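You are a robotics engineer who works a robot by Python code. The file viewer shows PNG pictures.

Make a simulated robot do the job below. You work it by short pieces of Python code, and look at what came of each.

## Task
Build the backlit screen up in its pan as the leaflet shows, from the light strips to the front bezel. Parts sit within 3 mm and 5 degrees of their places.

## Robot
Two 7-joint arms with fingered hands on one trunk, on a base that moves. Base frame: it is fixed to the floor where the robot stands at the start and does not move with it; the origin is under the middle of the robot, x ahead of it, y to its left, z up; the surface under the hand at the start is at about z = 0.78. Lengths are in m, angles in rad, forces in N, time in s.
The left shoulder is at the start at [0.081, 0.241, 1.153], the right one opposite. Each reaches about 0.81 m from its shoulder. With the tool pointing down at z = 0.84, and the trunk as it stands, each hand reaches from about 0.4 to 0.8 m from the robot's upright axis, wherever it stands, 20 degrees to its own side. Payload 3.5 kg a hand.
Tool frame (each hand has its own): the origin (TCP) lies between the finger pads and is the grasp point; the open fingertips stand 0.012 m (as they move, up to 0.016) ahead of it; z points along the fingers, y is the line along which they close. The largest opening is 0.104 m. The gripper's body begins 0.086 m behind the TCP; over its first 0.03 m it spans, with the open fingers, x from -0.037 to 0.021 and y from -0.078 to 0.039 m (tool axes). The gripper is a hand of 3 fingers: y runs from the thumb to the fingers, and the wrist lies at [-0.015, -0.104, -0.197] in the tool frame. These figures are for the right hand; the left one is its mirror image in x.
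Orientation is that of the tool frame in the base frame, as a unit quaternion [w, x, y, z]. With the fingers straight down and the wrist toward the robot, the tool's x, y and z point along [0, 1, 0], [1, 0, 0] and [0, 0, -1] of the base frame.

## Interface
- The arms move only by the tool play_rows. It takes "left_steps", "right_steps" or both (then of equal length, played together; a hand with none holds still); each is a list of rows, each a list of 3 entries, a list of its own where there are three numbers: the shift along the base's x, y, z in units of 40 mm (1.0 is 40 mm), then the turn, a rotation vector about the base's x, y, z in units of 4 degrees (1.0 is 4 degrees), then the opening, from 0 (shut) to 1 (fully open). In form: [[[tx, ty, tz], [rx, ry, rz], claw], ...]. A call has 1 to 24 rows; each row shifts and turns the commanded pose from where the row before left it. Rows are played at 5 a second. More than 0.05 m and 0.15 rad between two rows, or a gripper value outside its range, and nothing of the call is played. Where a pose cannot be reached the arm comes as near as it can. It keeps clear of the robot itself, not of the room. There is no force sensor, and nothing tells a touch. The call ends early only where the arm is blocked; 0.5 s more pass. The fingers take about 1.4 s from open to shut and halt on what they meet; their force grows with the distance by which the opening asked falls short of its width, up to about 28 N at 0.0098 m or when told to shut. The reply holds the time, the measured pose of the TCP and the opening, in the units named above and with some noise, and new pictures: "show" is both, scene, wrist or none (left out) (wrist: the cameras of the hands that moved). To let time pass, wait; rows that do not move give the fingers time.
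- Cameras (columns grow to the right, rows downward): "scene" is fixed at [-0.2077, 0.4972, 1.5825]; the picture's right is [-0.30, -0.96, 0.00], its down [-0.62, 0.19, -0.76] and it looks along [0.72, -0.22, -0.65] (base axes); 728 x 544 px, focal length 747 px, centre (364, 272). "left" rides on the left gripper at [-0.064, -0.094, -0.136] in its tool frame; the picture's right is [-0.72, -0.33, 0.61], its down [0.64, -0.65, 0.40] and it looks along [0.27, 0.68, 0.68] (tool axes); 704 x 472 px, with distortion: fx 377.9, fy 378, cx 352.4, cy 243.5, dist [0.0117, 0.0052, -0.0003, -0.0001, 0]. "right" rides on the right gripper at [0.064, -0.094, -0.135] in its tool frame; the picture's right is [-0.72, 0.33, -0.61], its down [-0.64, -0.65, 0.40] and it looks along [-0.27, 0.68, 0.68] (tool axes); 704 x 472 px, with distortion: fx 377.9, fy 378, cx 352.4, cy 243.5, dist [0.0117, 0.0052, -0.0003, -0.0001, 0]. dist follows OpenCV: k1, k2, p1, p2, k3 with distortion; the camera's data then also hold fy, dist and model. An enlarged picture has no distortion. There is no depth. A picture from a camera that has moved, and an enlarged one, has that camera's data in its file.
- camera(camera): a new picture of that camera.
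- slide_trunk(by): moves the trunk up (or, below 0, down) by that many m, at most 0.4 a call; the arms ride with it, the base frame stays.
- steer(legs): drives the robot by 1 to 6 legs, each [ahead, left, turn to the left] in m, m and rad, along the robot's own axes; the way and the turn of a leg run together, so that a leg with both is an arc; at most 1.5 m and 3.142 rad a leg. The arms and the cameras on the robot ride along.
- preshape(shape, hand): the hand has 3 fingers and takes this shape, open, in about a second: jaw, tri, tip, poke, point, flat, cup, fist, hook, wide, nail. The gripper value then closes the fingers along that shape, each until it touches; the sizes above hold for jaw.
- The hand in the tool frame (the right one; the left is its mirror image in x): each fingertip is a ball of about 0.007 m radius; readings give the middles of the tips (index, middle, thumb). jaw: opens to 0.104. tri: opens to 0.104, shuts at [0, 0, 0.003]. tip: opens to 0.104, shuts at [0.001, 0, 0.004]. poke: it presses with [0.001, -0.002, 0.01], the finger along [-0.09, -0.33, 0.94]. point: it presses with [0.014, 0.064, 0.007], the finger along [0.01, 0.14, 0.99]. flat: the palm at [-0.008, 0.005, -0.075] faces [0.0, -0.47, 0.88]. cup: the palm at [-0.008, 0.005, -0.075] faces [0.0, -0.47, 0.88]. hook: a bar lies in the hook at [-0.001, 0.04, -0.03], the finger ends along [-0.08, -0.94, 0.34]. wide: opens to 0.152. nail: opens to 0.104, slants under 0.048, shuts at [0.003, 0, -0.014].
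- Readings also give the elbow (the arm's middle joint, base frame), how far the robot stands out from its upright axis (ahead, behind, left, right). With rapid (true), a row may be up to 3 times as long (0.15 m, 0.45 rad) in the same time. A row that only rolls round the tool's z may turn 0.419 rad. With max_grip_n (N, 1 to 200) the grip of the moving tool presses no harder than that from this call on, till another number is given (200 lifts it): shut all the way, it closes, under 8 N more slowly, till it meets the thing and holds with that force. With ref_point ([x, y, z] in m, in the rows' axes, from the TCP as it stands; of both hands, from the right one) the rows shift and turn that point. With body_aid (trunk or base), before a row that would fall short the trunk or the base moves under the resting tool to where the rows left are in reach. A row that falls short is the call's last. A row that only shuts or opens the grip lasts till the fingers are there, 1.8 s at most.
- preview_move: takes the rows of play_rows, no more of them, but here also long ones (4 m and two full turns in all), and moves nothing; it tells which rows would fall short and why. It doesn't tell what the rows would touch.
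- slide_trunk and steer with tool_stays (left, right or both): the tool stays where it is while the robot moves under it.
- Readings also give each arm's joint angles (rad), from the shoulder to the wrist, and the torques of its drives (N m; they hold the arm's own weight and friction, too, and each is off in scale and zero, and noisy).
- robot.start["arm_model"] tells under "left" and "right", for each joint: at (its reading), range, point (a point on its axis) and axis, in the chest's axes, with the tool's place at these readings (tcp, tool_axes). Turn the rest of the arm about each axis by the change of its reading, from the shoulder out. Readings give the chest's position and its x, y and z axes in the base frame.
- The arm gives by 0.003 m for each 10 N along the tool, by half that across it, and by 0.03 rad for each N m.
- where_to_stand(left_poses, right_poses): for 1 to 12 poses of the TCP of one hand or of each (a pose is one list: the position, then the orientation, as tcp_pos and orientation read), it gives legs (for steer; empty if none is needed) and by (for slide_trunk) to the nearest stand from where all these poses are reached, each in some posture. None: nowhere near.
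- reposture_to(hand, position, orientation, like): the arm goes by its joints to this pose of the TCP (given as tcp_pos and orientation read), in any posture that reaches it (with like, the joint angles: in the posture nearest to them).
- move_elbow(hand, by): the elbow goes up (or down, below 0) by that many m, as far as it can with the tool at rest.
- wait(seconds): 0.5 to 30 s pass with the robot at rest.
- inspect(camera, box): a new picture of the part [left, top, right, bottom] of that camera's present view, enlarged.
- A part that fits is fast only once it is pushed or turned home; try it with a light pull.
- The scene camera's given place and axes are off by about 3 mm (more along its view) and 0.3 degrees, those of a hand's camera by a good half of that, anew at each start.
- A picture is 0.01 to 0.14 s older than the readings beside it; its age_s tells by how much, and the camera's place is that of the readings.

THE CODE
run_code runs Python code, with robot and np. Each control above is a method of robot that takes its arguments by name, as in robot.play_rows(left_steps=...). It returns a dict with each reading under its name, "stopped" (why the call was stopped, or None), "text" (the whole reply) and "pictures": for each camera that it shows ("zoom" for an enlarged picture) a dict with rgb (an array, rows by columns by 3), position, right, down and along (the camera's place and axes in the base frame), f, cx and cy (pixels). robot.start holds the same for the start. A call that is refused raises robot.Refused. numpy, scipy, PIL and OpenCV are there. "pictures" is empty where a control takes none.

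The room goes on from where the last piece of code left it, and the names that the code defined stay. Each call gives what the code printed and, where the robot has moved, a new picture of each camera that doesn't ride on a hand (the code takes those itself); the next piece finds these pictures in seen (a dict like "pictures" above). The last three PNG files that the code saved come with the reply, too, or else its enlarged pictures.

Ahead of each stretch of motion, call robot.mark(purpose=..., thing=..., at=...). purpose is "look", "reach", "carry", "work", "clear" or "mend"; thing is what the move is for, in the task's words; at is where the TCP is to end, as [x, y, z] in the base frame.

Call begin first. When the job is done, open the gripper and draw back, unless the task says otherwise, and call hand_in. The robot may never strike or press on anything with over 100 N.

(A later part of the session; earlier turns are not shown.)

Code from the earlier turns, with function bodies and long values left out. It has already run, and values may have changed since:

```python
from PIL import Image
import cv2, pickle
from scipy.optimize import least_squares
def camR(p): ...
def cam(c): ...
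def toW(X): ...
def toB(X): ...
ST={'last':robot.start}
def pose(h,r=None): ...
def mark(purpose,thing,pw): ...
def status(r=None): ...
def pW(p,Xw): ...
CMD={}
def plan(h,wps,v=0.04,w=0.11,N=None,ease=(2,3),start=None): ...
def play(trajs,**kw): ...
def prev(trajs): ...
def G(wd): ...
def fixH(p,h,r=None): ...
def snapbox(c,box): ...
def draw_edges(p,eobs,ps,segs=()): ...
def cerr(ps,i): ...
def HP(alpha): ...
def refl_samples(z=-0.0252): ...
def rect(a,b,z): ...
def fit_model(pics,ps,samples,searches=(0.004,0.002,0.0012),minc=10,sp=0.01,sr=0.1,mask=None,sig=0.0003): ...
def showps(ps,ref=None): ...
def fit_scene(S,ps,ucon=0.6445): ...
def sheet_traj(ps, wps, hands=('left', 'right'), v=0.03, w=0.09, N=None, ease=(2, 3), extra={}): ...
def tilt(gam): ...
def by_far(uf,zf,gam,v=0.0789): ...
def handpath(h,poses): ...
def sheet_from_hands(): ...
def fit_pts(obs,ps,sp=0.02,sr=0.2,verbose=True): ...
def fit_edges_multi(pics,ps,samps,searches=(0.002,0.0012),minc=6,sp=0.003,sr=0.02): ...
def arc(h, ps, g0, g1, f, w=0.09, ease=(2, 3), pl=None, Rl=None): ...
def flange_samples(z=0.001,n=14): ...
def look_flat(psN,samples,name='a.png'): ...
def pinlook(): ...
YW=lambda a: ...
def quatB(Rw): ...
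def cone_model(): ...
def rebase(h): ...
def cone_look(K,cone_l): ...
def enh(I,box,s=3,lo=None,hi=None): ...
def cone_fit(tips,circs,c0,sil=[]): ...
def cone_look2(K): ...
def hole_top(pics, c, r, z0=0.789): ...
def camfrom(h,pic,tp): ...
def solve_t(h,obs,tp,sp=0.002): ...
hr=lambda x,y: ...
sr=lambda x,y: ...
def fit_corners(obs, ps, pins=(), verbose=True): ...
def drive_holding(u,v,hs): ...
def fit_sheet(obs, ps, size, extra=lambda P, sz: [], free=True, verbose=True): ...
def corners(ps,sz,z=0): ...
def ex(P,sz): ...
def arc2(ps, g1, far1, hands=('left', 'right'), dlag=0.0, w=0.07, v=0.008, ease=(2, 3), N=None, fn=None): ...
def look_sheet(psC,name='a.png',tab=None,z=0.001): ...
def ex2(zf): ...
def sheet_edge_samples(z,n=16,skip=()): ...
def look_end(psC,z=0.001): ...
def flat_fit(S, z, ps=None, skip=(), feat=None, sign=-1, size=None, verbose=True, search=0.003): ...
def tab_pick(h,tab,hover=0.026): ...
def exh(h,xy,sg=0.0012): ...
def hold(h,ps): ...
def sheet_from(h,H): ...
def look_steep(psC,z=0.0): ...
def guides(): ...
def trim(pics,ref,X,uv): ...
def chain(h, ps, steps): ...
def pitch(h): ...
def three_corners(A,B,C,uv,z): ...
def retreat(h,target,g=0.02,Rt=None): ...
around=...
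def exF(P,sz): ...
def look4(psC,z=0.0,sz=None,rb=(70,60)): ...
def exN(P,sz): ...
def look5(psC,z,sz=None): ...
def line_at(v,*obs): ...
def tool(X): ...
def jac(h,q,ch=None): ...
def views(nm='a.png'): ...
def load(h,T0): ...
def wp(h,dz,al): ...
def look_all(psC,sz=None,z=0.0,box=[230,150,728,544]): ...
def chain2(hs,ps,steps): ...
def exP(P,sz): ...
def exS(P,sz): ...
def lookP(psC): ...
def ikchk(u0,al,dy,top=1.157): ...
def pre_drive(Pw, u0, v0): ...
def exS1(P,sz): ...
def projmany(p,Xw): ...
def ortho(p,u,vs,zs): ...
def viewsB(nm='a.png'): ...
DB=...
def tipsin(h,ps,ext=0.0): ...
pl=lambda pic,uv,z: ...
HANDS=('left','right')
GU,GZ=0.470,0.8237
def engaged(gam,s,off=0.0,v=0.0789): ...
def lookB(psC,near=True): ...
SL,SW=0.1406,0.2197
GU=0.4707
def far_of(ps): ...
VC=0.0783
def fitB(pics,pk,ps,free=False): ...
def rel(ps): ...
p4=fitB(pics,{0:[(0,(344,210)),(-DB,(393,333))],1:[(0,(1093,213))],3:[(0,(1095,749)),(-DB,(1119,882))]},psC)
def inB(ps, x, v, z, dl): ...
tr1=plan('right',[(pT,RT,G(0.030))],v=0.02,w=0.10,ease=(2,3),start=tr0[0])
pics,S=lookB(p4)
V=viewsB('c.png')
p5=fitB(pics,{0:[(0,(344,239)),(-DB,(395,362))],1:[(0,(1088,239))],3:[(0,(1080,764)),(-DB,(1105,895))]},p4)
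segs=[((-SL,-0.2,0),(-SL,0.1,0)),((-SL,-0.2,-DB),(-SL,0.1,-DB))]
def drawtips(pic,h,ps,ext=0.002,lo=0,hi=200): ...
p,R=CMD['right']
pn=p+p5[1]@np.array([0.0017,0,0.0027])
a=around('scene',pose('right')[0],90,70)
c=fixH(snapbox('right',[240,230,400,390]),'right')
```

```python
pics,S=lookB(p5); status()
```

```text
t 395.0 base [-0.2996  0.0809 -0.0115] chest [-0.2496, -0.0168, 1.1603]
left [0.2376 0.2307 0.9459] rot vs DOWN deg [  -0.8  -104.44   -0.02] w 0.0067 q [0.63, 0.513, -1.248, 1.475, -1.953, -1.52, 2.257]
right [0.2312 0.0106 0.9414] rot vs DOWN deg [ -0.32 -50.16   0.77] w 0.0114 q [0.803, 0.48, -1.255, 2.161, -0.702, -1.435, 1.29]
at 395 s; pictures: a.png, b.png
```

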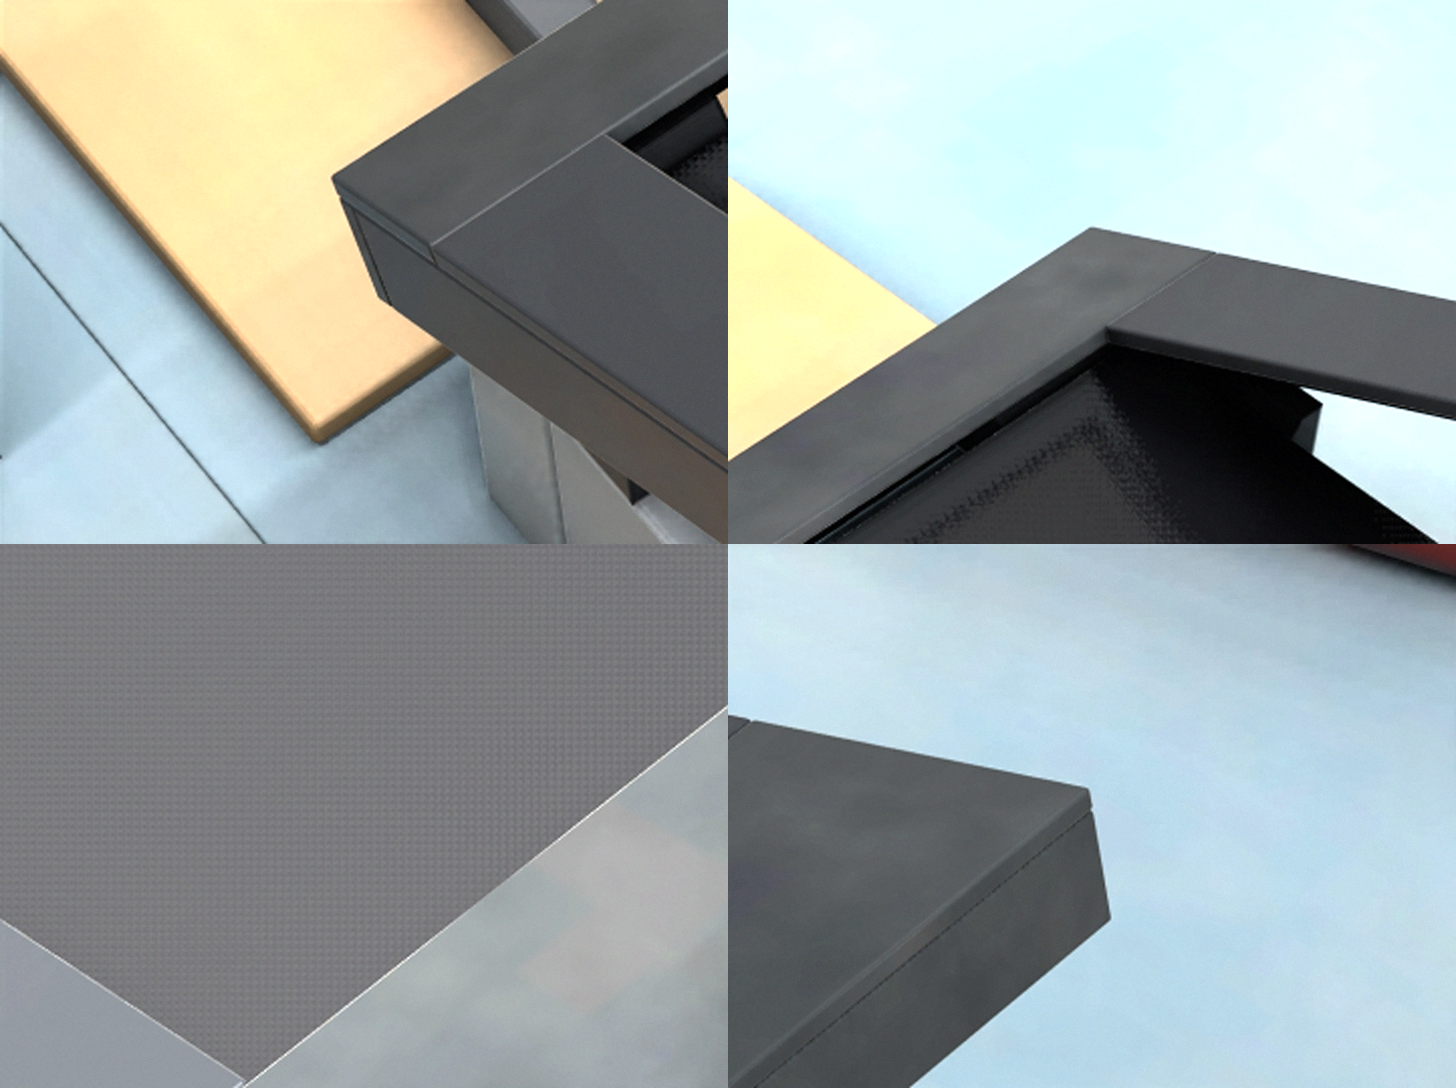

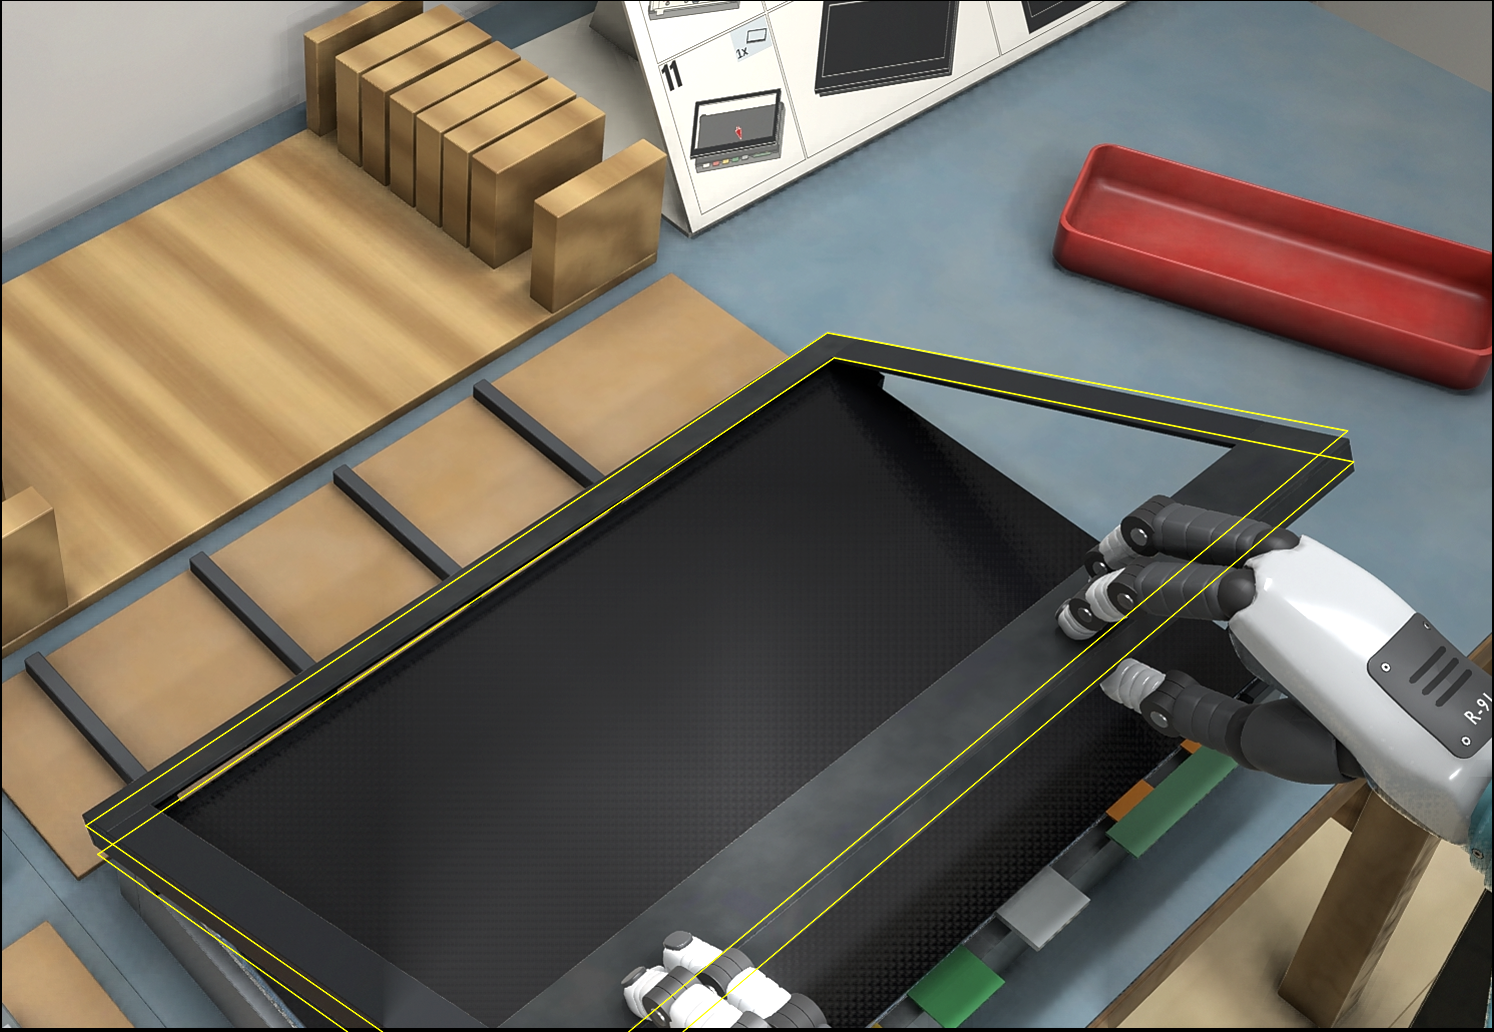

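```python
p6=fitB(pics,{0:[(0,(331,176)),(-DB,(381,299))],1:[(0,(1091,226))],3:[(0,(1088,788)),(-DB,(1112,919))]},p5)
corners(p6,(SL,SW)); rel(p6)
print(tipsin('right',p6,0.002),tipsin('left',p6,0.002))
p,R=CMD['left']
trL0=[(p,R,G(0.030))]
PL=np.array([0.17,0.39,0.91])
trL1=plan('left',[(p-0.040*R[:,2]+[0,0.01,0],HP(92),G(0.030),0.015),(np.array([0.17,0.30,0.925]),HP(62),G(0.030),0.04),(PL,HP(22),G(0.030))],v=0.03,w=0.12,start=trL0[0])
o=prev({'left':trL0+trL1}); print(len(trL1))
for q,O,g in trL1[:10]:
    T=[q+O@np.array(t) for t in ([0,0.022,0.006],[0,-0.023,0.005])]
    print(np.round([(p6[1].T@(X-p6[0])+[SL,0,0])*1e3 for X in T],0).tolist())
```

```text
res sigma [ 0.6  1.3 -0.7 -1.3  0.   0.1  0.5  1.  -0.4 -1. ] size [0.1406 0.2197]
   farL [0.4849 0.2976 0.8225]
   farR [ 0.4808 -0.1418  0.8207]
   nearL [0.2331 0.2995 0.9477]
   nearR [ 0.2289 -0.1399  0.9458]
   tilt YXZ [26.41  0.45 -0.38]
L s 10.2 off 3.3 side gap 1.5
R s 7.4 off -0.1 side gap 2.0
[[ 11.9 -63.3   6.9]
 [ 11.7 -80.1   7.8]
 [  4.1 -69.7 -20.1]] [[  6.4 143.8   7.8]
 [  3.9 163.9   8.6]
 [ 12.8 151.2  -2.6]]
every row is in reach
left fingertips at the last pose, as now bent (base frame): [[0.01, 0.421, 0.909], [0.004, 0.439, 0.911], [-0.004, 0.423, 0.906]]
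15
[[-7.0, 152.0, 18.0], [20.0, 152.0, -18.0]]
[[-16.0, 155.0, 9.0], [9.0, 155.0, -28.0]]
[[-27.0, 163.0, -2.0], [-7.0, 162.0, -42.0]]
[[-31.0, 174.0, -8.0], [-16.0, 174.0, -50.0]]
[[-33.0, 187.0, -13.0], [-23.0, 187.0, -57.0]]
[[-36.0, 201.0, -18.0], [-30.0, 200.0, -63.0]]
[[-36.0, 215.0, -23.0], [-36.0, 215.0, -68.0]]
[[-36.0, 229.0, -27.0], [-41.0, 229.0, -72.0]]
[[-34.0, 243.0, -31.0], [-44.0, 243.0, -75.0]]
[[-31.0, 258.0, -35.0], [-46.0, 257.0, -78.0]]
at 395 s; pictures: scene
```

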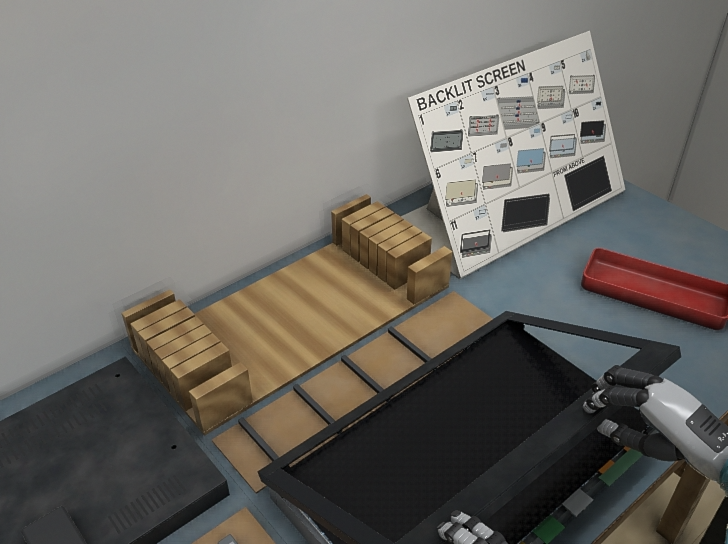

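```python
mark('clear','front bezel',PL)
play({'left':trL0})
pics,S=lookB(p6); V=viewsB('c.png'); status()
```

```text
left t=396.3 pos [0.2379 0.2308 0.9458] err mm [-1.6  1.2  0.2] deg [-0.61  0.31 -0.21] w 0.0321 q [ 0.63  0.52 -1.25  1.48 -1.95 -1.52  2.26]
t 396.3 base [-0.2996  0.0809 -0.0115] chest [-0.2495, -0.0167, 1.1603]
left [0.2379 0.2308 0.9458] rot vs DOWN deg [  -0.62 -104.51    0.09] w 0.0321 q [0.63, 0.515, -1.248, 1.475, -1.951, -1.518, 2.255]
right [0.2314 0.0106 0.9411] rot vs DOWN deg [ -0.42 -50.21   0.77] w 0.0102 q [0.803, 0.482, -1.255, 2.161, -0.703, -1.433, 1.292]
at 396 s; pictures: scene, a.png, b.png, c.png
```

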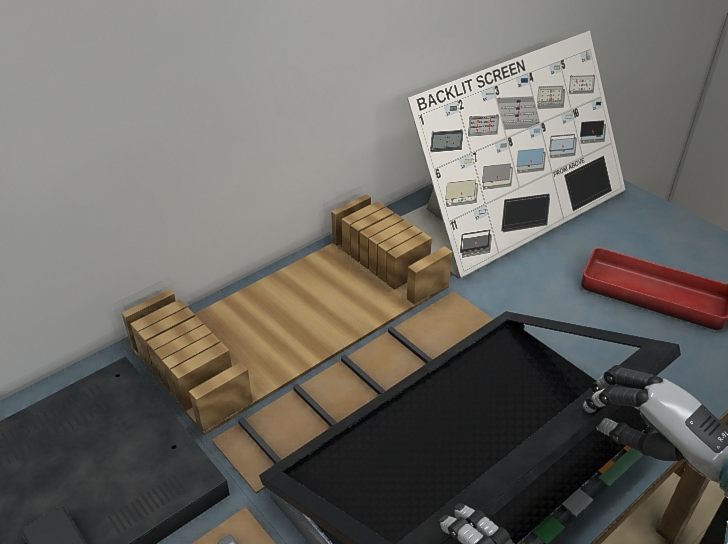

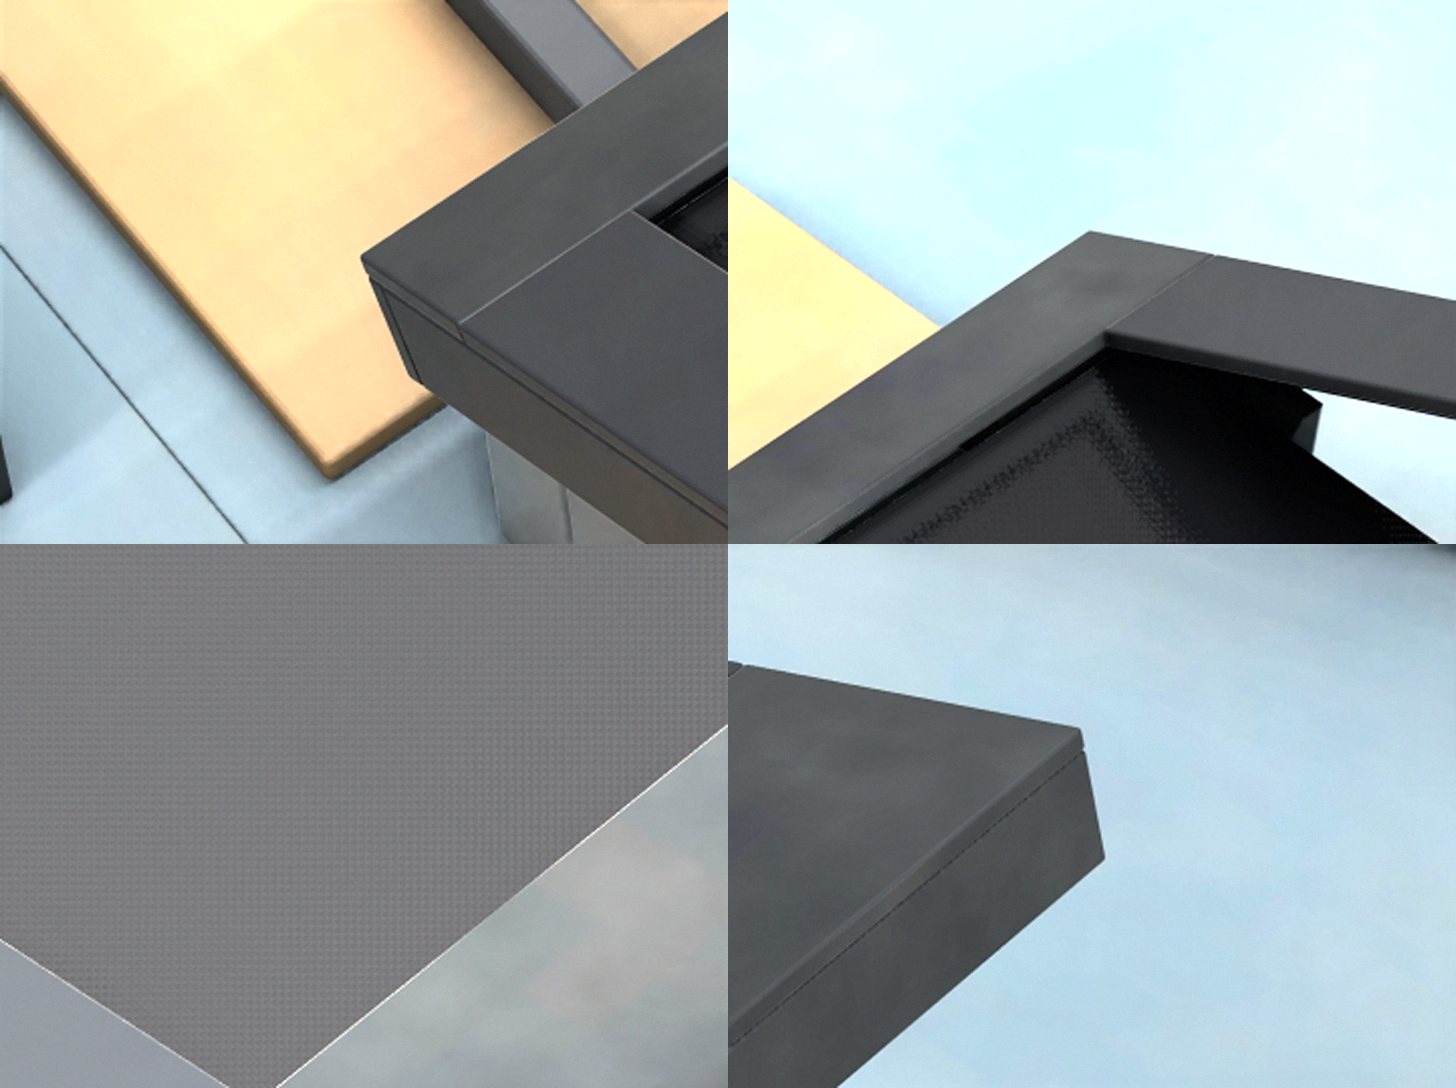

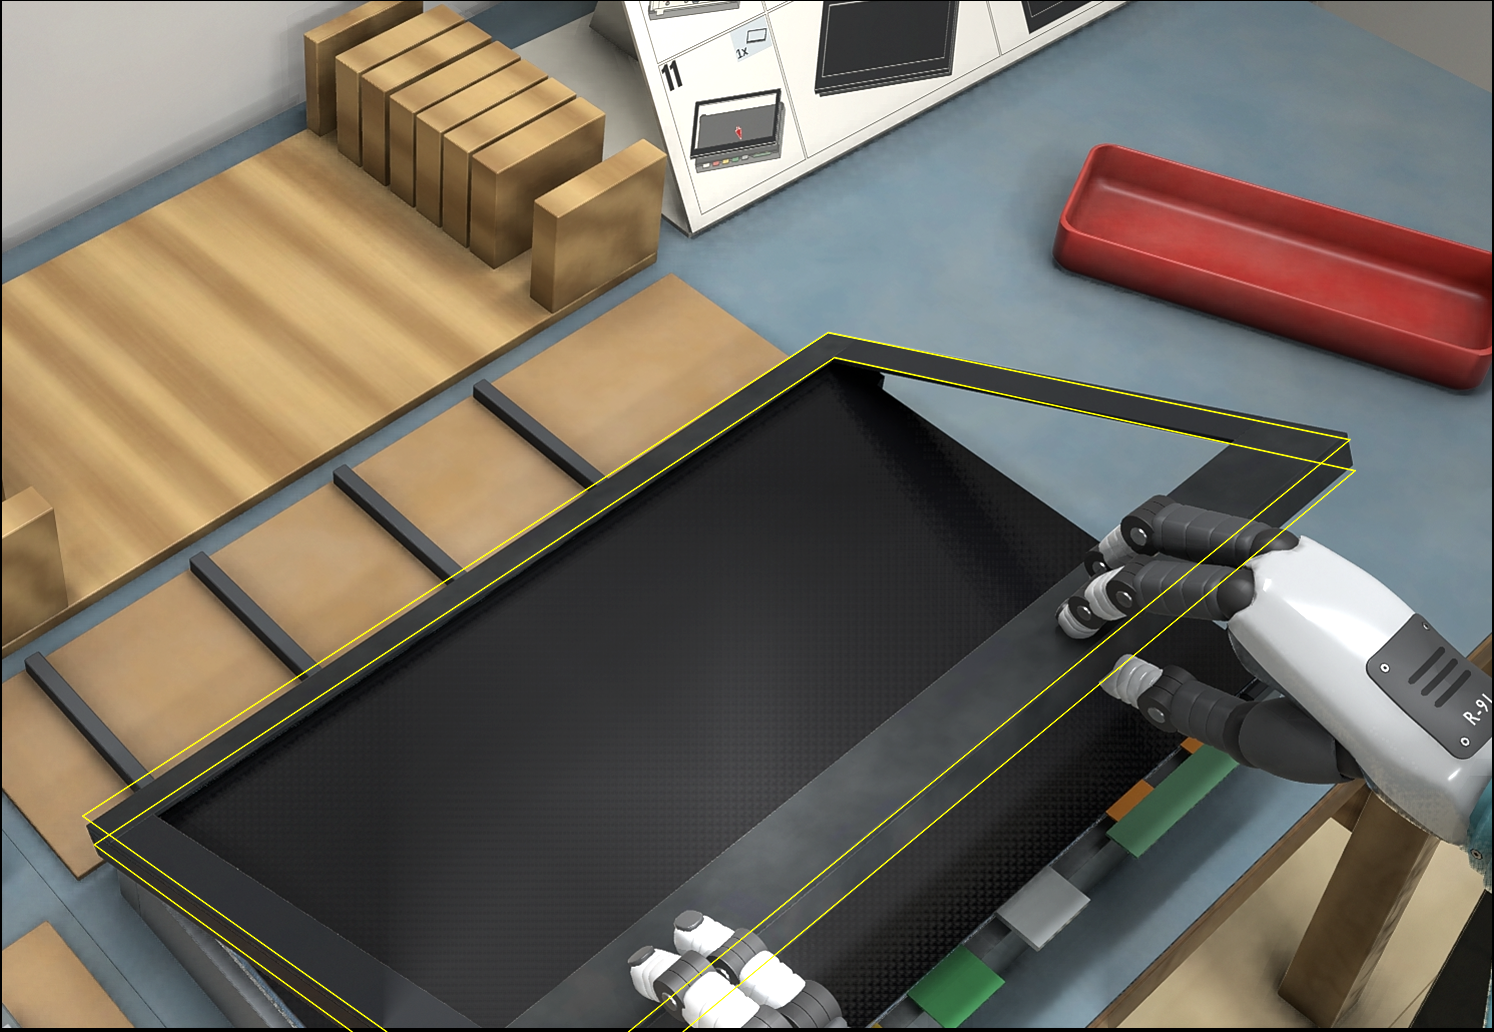

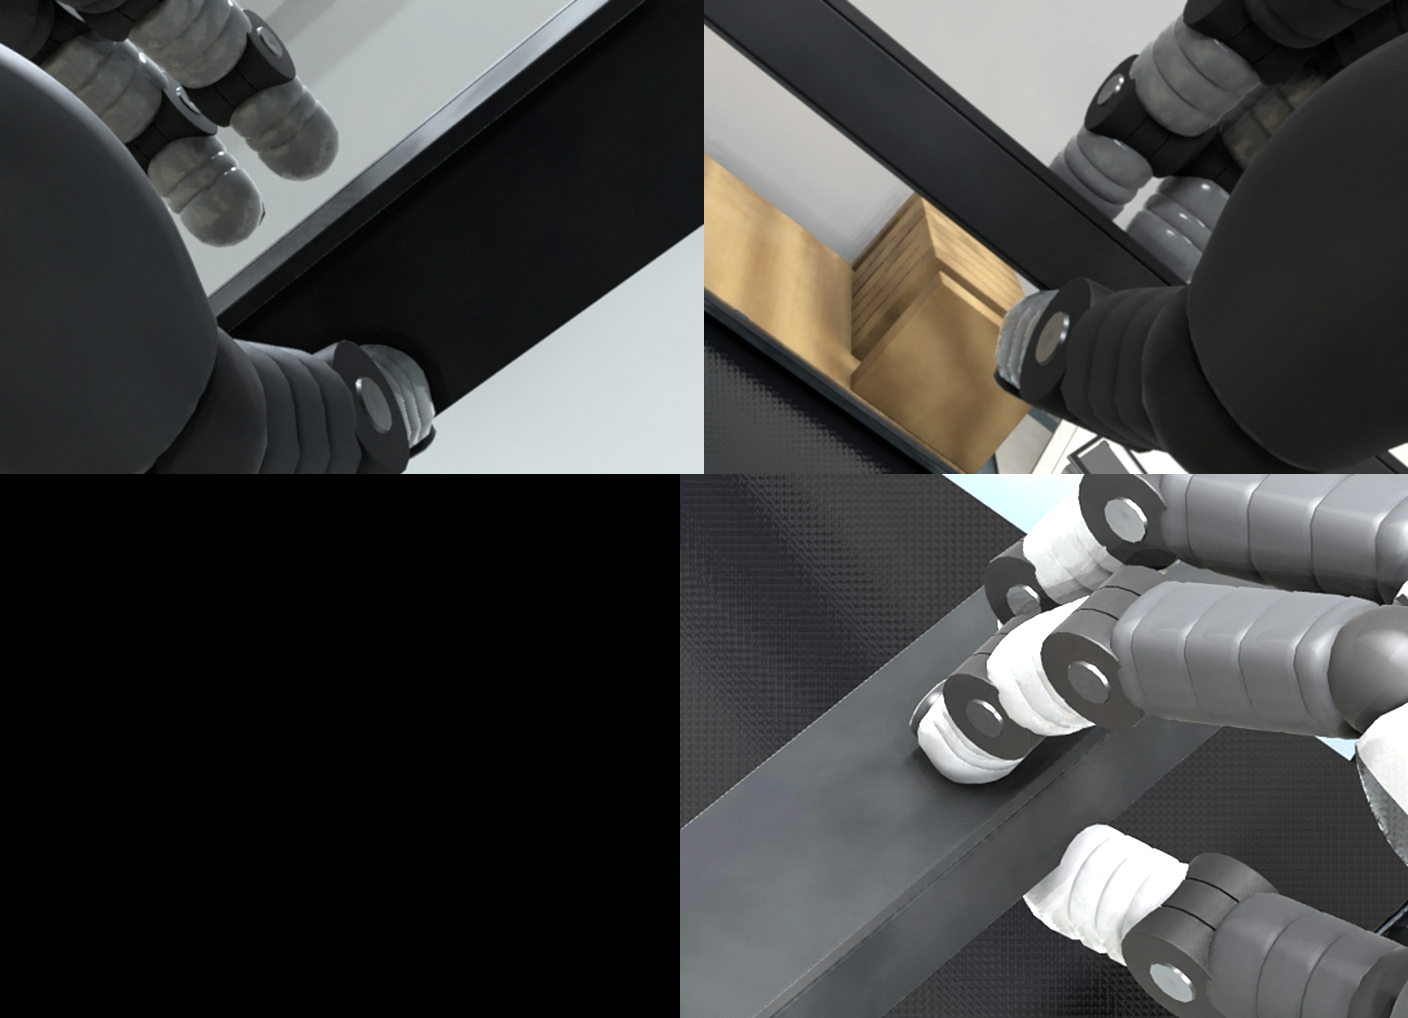

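```python
p7=fitB(pics,{0:[(0,(359,255)),(-DB,(410,378))],1:[(0,(1090,230))],3:[(0,(1081,728)),(-DB,(1106,859))]},p6)
corners(p7,(SL,SW)); rel(p7)
print(tipsin('right',p7,0.002),pitch('right'))
st=[dict(g1=74,far1=far_of(engaged(74,0.0062,0.0,VC)),w=0.04,ease=(2,0)),dict(g1=84,far1=far_of(engaged(84,0.0035,0.0,VC)),w=0.04,ease=(0,2))]
trR,psC=chain2(('right',),p7,st)
print(len(trR['right']),trR['right'][-1][0]); corners(psC,(SL,SW)); corners(psC,(SL,SW),-DB)
pe=engaged(90,0.0013,0,VC); corners(pe,(SL,SW))
trF,_=arc2(p7,90,far_of(pe),hands=('right',),w=0.05)
o=prev(trF); print(trF['right'][-1][0])
```

```text
res sigma [ 0.4  1.4 -0.5 -1.4  0.   0.1  0.3  1.  -0.2 -1.1] size [0.1406 0.2197]
   farL [0.4829 0.2977 0.8176]
   farR [ 0.4808 -0.1417  0.8201]
   nearL [0.2325 0.2997 0.9456]
   nearR [ 0.2304 -0.1397  0.9481]
   tilt YXZ [27.07 -0.16 -0.39]
L s 10.6 off -1.8 side gap 1.5
R s 7.6 off -0.6 side gap 1.9
[[ 11.8 -63.5   5.9]
 [ 11.4 -80.    6.6]
 [  4.8 -69.2 -19.3]] 50.276442438892595
12 [0.1999 0.0064 0.8519]
   farL [0.4774 0.298  0.825 ]
   farR [ 0.4774 -0.1414  0.825 ]
   nearL [0.1977 0.298  0.8544]
   nearR [ 0.1977 -0.1414  0.8544]
   tilt YXZ [6. 0. 0.]
   farL [0.4759 0.298  0.8111]
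   farR [ 0.4759 -0.1414  0.8111]
   nearL [0.1963 0.298  0.8405]
   nearR [ 0.1963 -0.1414  0.8405]
   tilt YXZ [6. 0. 0.]
   farL [0.475  0.298  0.8257]
   farR [ 0.475  -0.1414  0.8257]
   nearL [0.1938 0.298  0.8257]
   nearR [ 0.1938 -0.1414  0.8257]
   tilt YXZ [0. 0. 0.]
every row is in reach
right fingertips at the last pose, as now bent (base frame): [[0.18, 0.092, 0.833], [0.187, 0.076, 0.835], [0.177, 0.084, 0.809]]
[0.1963 0.0064 0.8234]
at 396 s; pictures: scene
```

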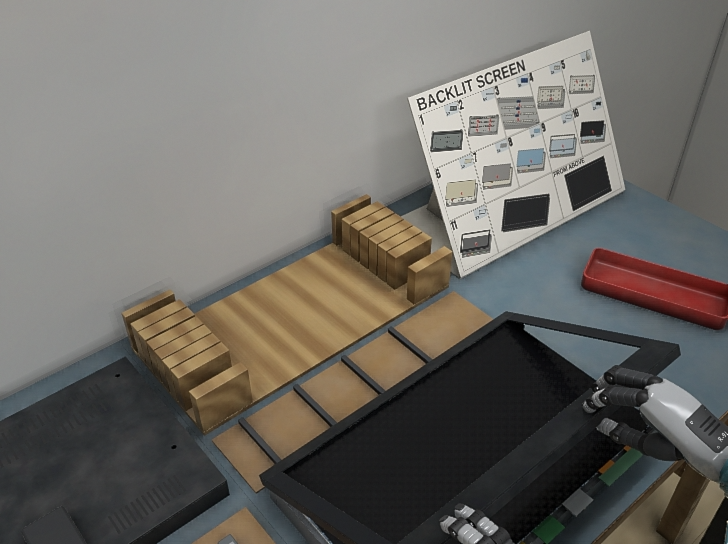

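```python
play({'left':trL1})
T0={h:np.array(ST['last'][h+'_joint torques']) for h in HANDS}
mark('carry','front bezel',trF['right'][-1][0])
play(trR)
print(load('right',T0))
pics,S=lookB(psC)
Lp=fixH(cam('left'),'left'); Rp=fixH(cam('right'),'right')
Image.fromarray(np.hstack([enh(Lp['rgb'],(0,0,704,472),1,0,200),enh(Rp['rgb'],(0,0,704,472),1,0,200)])).save('c.png')
```

```text
left t=399.9 pos [0.169  0.3912 0.9106] err mm [-1.   1.2  0.6] deg [-0.37  0.27  0.46] w 0.0318 q [ 0.67  1.46 -0.93  2.46  0.14 -1.    1.44]
right t=402.6 pos [0.2004 0.0075 0.8511] err mm [ 0.4  1.1 -0.8] deg [-0.53  0.11  0.13] w 0.0096 q [ 0.61  0.45 -1.47  1.72 -1.44 -1.42  1.86]
[-6.8 -1.6  0.1]
at 403 s; pictures: scene, a.png, b.png, c.png
```

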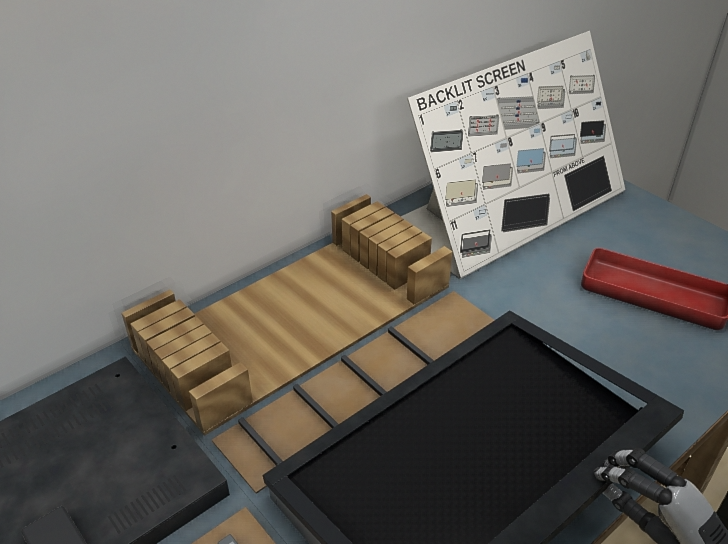

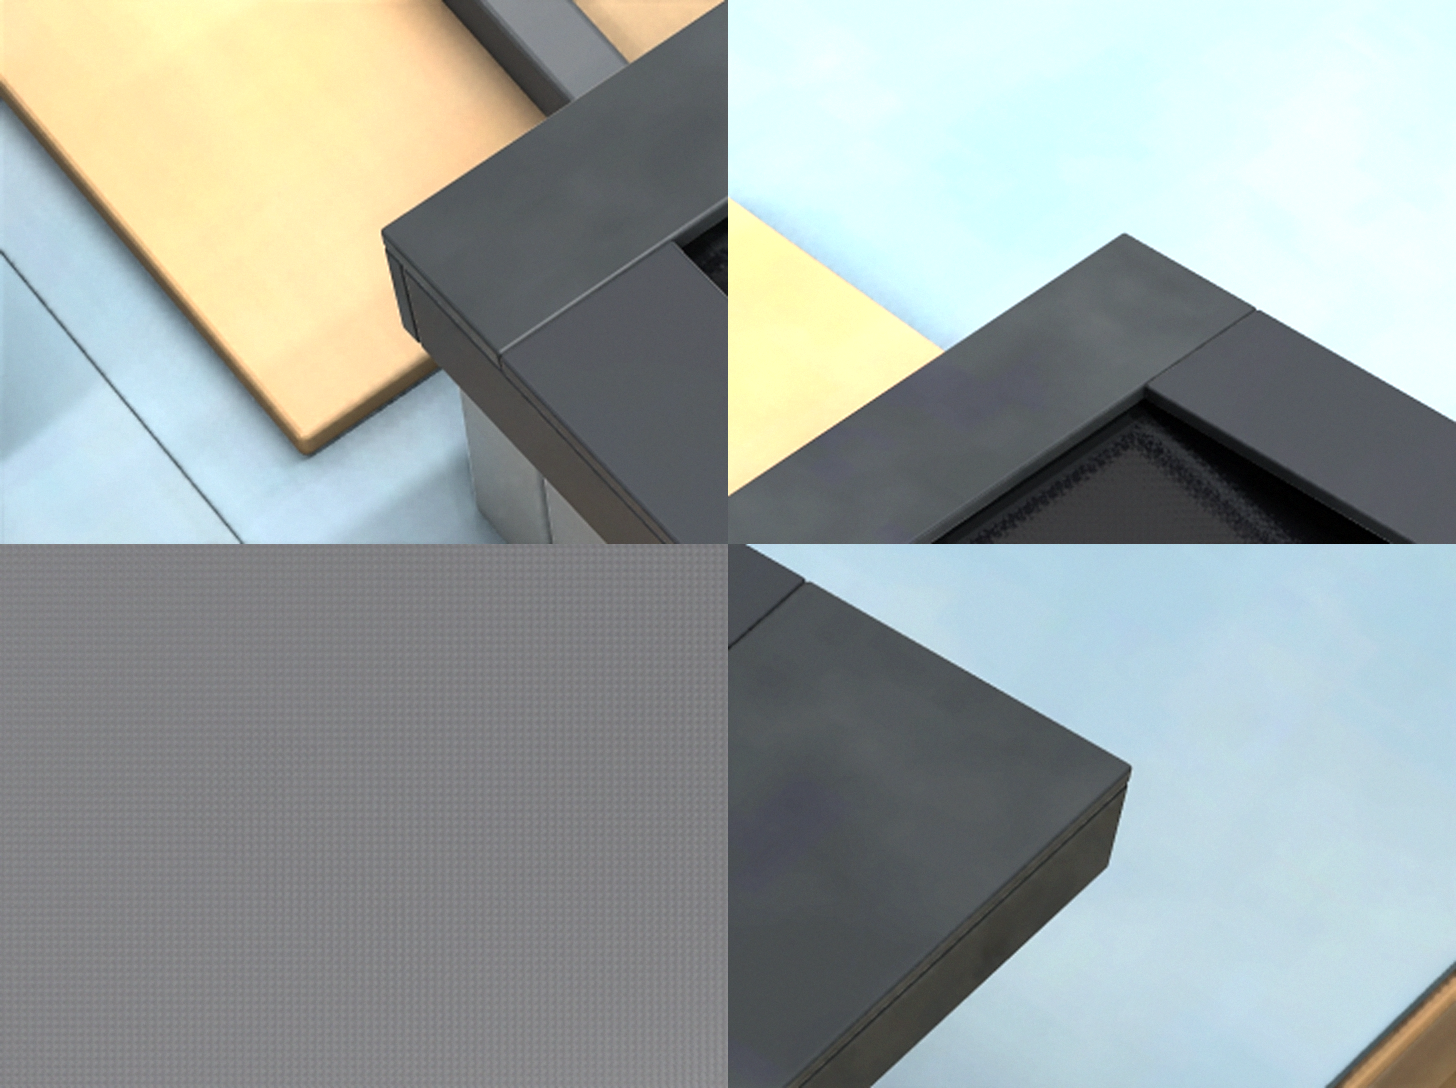

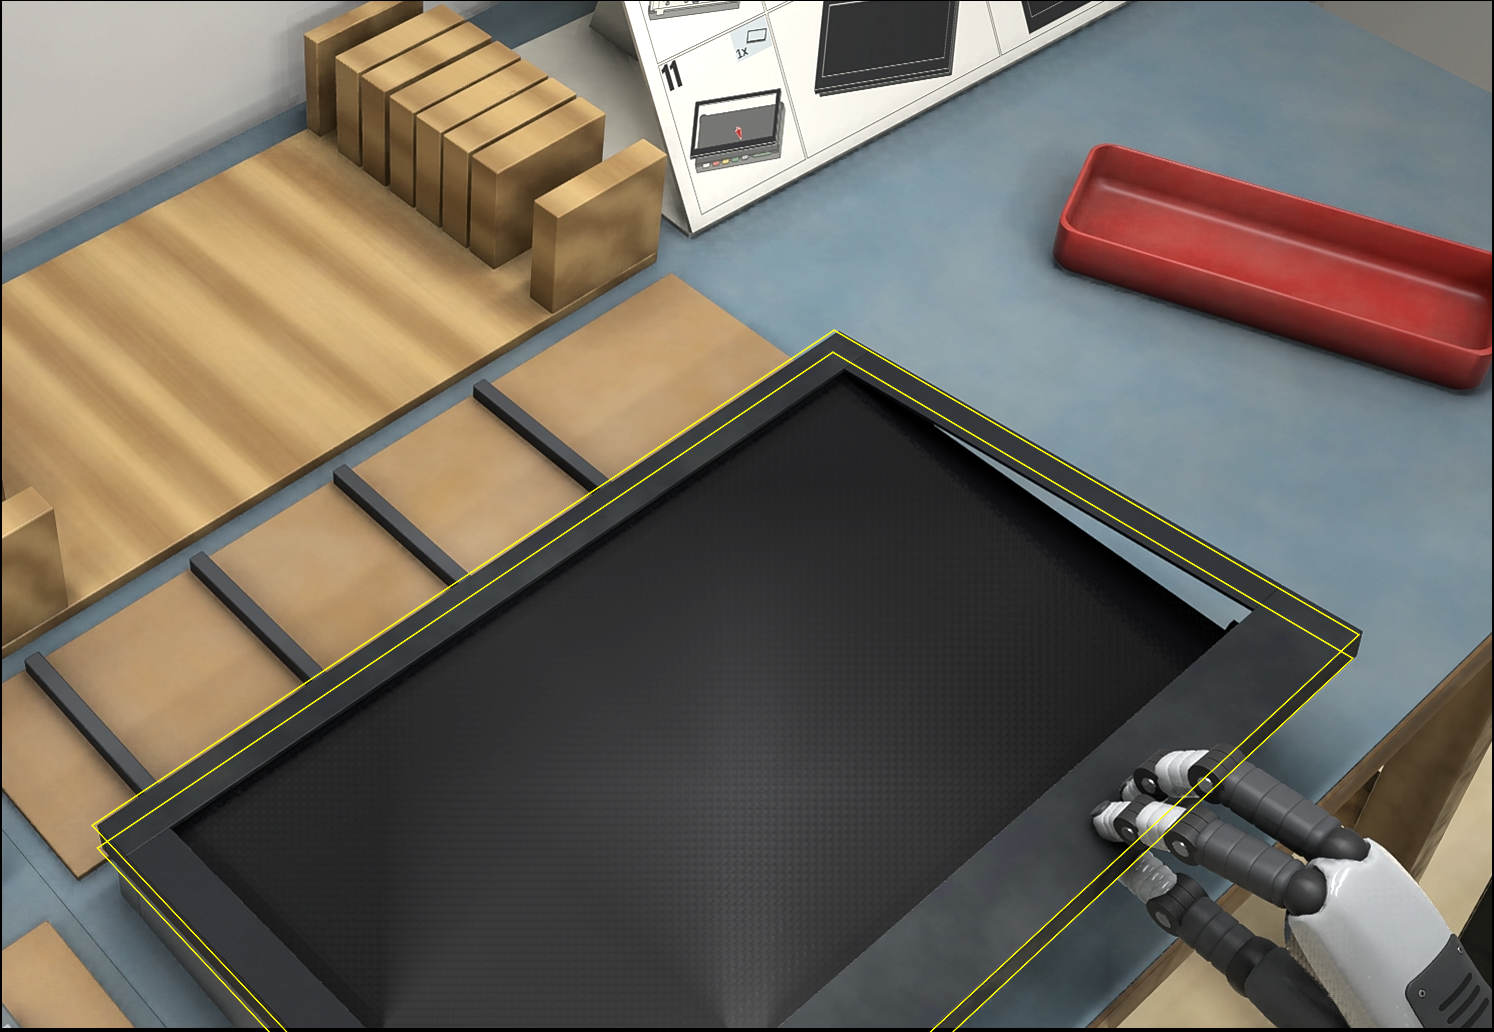

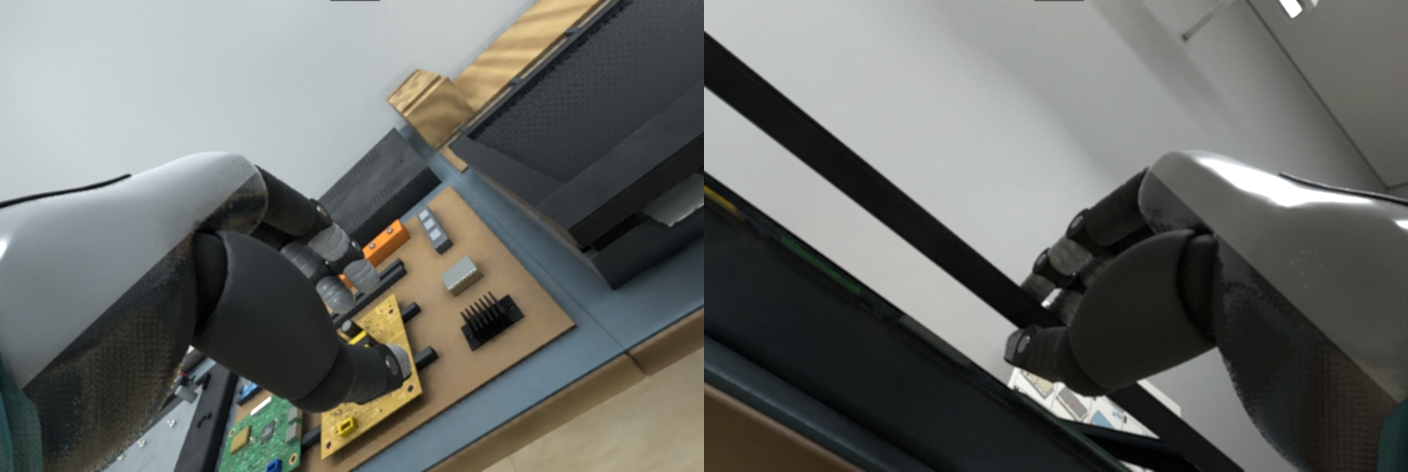

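```python
def fitB2(pics,pk,ps,more=[],rest=True):
    obs=[]
    for k,(sx,sy) in enumerate(((1,1),(1,-1),(-1,1),(-1,-1))):
        for z,uv in pk.get(k,[]):
            obs.append((pics[k],(sx,sy,z),np.array(uv,float)-[728*(k%2),544*(k//2)]))
    def ex(P,sz):
        if not rest: return []
        o=[-(P[1].T@(np.array([GU,VC+sy*0.215,GZ])-P[0]))[2]-0.002 for sy in (1,-1)]
        return [(o[0]-o[1])/0.0003,(o[0]+o[1])/2/0.001]
    return fit_sheet(obs+more,ps,(SL,SW),extra=ex,free=False)[0]
pk={0:[(0,(381,229)),(-DB,(404,326))],1:[(0,(1124,232))],3:[(0,(1132,766)),(-DB,(1108,866))]}
p8=fitB(pics,pk,psC); corners(p8,(SL,SW)); rel(p8)
p8=fitB2(pics,pk,psC); corners(p8,(SL,SW)); rel(p8)
print(tipsin('right',p8,0.002))
Z=fixH(snapbox('left',[500,160,680,300]),'left')
gs=(np.array([(GU+0.2152)/2,VC,GZ]),np.eye(3))
I=draw_edges(Z,[],p8,rect(SL,SW,0)+rect(SL,SW,-DB)); Z2=dict(Z); Z2['rgb']=I
I2=draw_edges(Z2,[],gs,rect((GU-0.2152)/2,0.215,0))
h_,w_=I.shape[:2]
Image.fromarray(np.hstack([enh(Z['rgb'],(0,0,w_,h_),1,0,110),enh(I2,(0,0,w_,h_),1,0,110)])).save('a.png')
```

```text
res sigma [ 0.1  0.9 -0.1 -0.9 -0.1  0.1 -0.1  0.7  0.2 -0.8] size [0.1406 0.2197]
   farL [0.4786 0.295  0.8204]
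   farR [ 0.4763 -0.1444  0.8234]
   nearL [0.1993 0.2967 0.8528]
   nearR [ 0.197  -0.1427  0.8558]
   tilt YXZ [ 6.62 -0.35 -0.34]
L s 5.2 off -4.4 side gap -1.2
R s 2.6 off -1.7 side gap 4.7
res sigma [ 0.3  0.4 -0.2 -1.3 -1.9  0.2  0.9  0.9  0.9 -0.5 -0.3 -1.2] size [0.1406 0.2197]
   farL [0.4766 0.2959 0.8238]
   farR [ 0.4763 -0.1435  0.8239]
   nearL [0.1972 0.2961 0.8552]
   nearR [ 0.1969 -0.1433  0.8553]
   tilt YXZ [ 6.42 -0.01 -0.04]
L s 2.9 off -1.3 side gap -0.4
R s 2.5 off -1.2 side gap 3.8
[[ 12.6 -61.6   6.3]
 [ 12.2 -79.7   8.2]
 [  5.8 -70.1 -17.9]]
at 403 s; pictures: a.png
```

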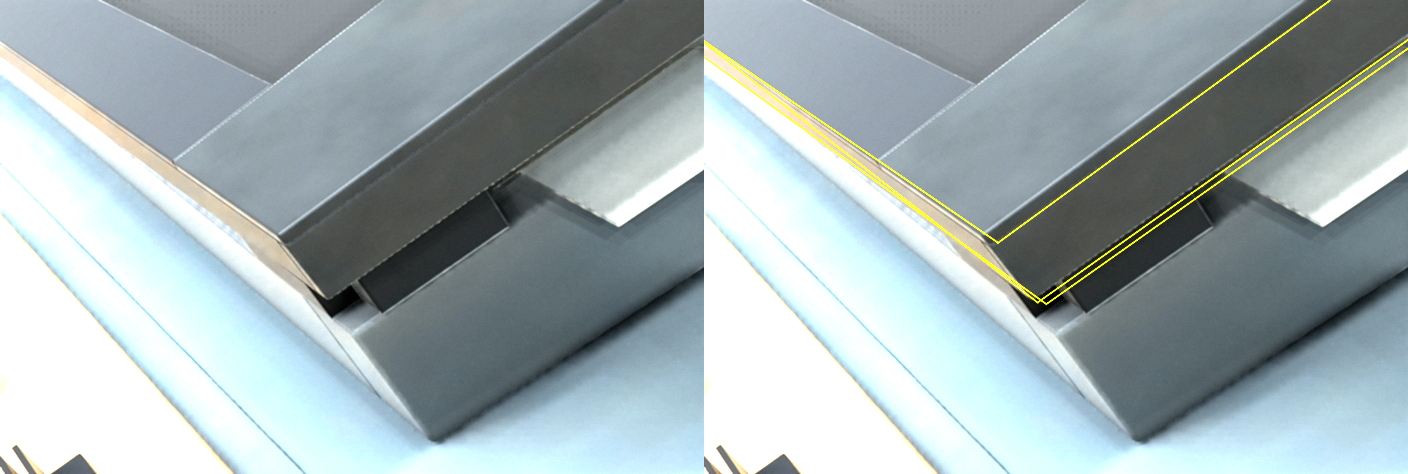

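```python
def solve_v(pic,uv,u,z):
    s=least_squares(lambda x:np.r_[pW(pic,np.array([u+x[1],x[0],z+x[2]]))-np.array(uv),x[1]/0.001,x[2]/0.001],[0.29,0,0],x_scale=0.001)
    return np.round([u+s.x[1],s.x[0],z+s.x[2]],4)
Zb=fixH(snapbox('left',[555,205,635,295]),'left'); print(Zb['rgb'].shape)
Image.fromarray(enh(Zb['rgb'],(0,0,Zb['rgb'].shape[1],Zb['rgb'].shape[0]),2,0,110)).save('a.png')
for n,uv,u,z in (('side guide bottom',(333,317),0.2195,0.8145),('pan corner bottom',(434,440),0.216,0.780),('pan corner top',(348,337),0.216,0.8137),('near guide bottom-left',(381,313),0.2152,0.8145),('bezel top',(283,236),0.197,0.856),('bezel bottom',(326,298),0.1955,0.842)):
    print(n,solve_v(Z,uv,u,z))
print(toW(Z['position']))
```

```text
(474, 704, 3)
side guide bottom [0.2206 0.2938 0.8156]
pan corner bottom [0.2168 0.2933 0.7806]
pan corner top [0.2163 0.2945 0.814 ]
near guide bottom-left [0.2156 0.2881 0.8149]
bezel top [0.1977 0.2967 0.8568]
bezel bottom [0.1966 0.2973 0.8431]
[0.0305 0.328  1.0016]
at 403 s; pictures: a.png
```

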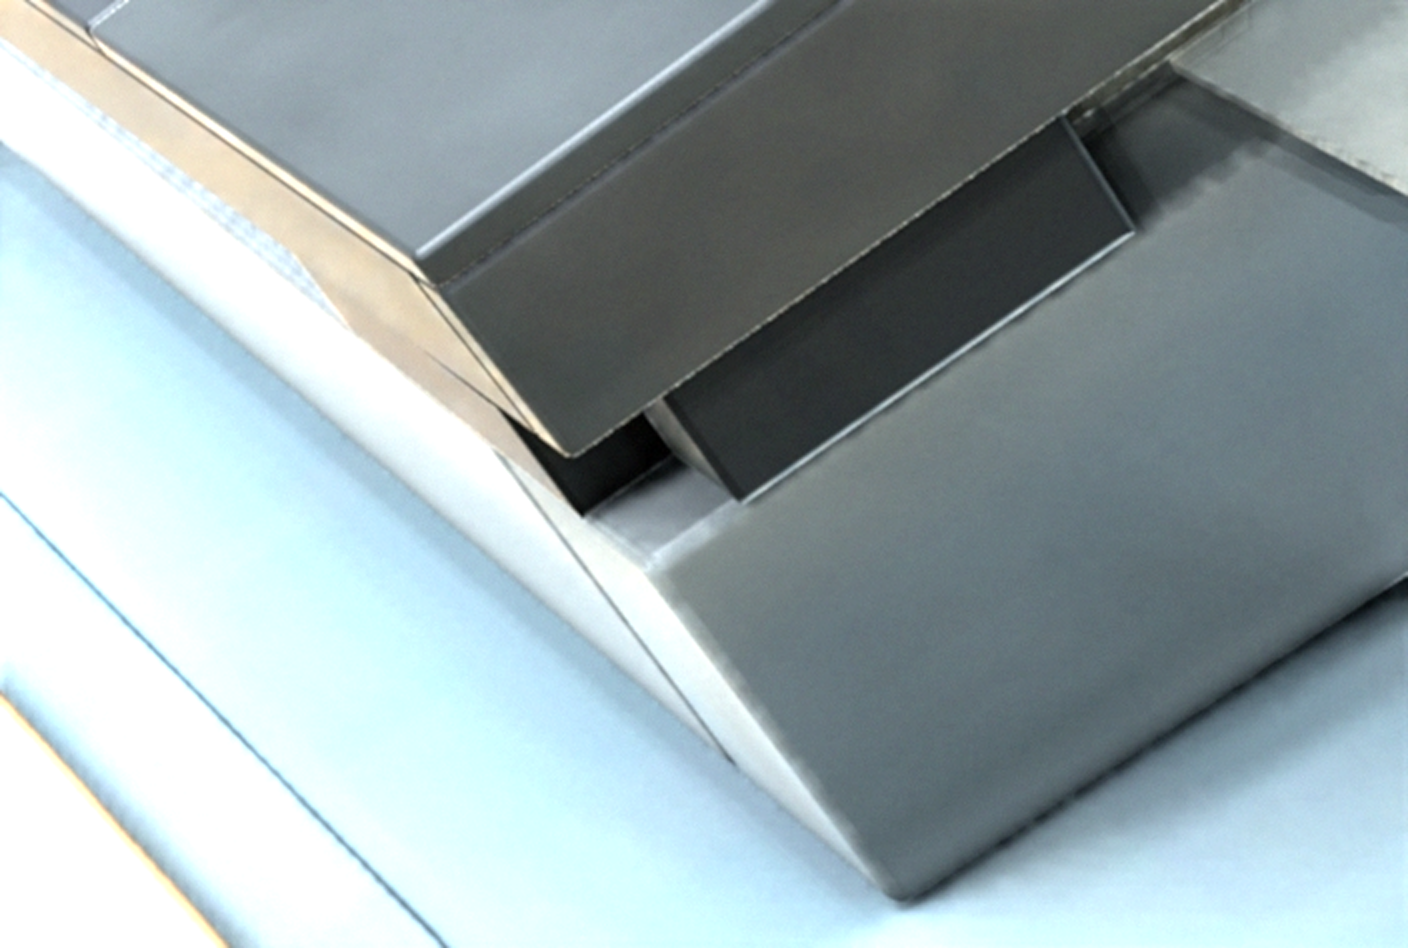

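```python
cS=toW(S['position']); d=(cS-p8[0]); d=d/d[2]*0.0011
p9=(p8[0]+d,p8[1]); corners(p9,(SL,SW)); rel(p9)
tr,psC=arc2(p9,87.2,far_of(engaged(87.2,0.0022,0.0,VC+0.0004)),hands=('right',),w=0.02,ease=(1,1),fn=lambda s:min(1,s*1.6))
print(len(tr['right']),CMD['right'][0],tr['right'][-1][0])
T0={h:np.array(ST['last'][h+'_joint torques']) for h in HANDS}
play(tr); print(load('right',T0))
pics,S=lookB(psC)
Z=fixH(snapbox('left',[500,160,680,300]),'left'); c=fixH(snapbox('right',[200,230,400,390]),'right')
Image.fromarray(np.hstack([enh(Z['rgb'],(0,0,704,474),1,0,110),enh(c['rgb'],(0,0,704,474),1,0,90)])).save('c.png')
```

```text
farL [0.4761 0.2966 0.8249]
   farR [ 0.4758 -0.1428  0.825 ]
   nearL [0.1967 0.2968 0.8563]
   nearR [ 0.1964 -0.1426  0.8564]
   tilt YXZ [ 6.42 -0.01 -0.04]
L s 2.2 off -0.2 side gap 0.3
R s 1.9 off -0.1 side gap 3.1
5 [0.1999 0.0064 0.8519] [0.1989 0.008  0.8349]
right t=403.9 pos [0.1982 0.0094 0.8346] err mm [-0.7  1.4 -0.3] deg [-0.57  0.24  0.25] w 0.0096 q [ 0.6   0.41 -1.5   1.59 -1.53 -1.45  1.96]
[ 1.2  1.9 -1.1]
at 404 s; pictures: scene, a.png, b.png, c.png
```

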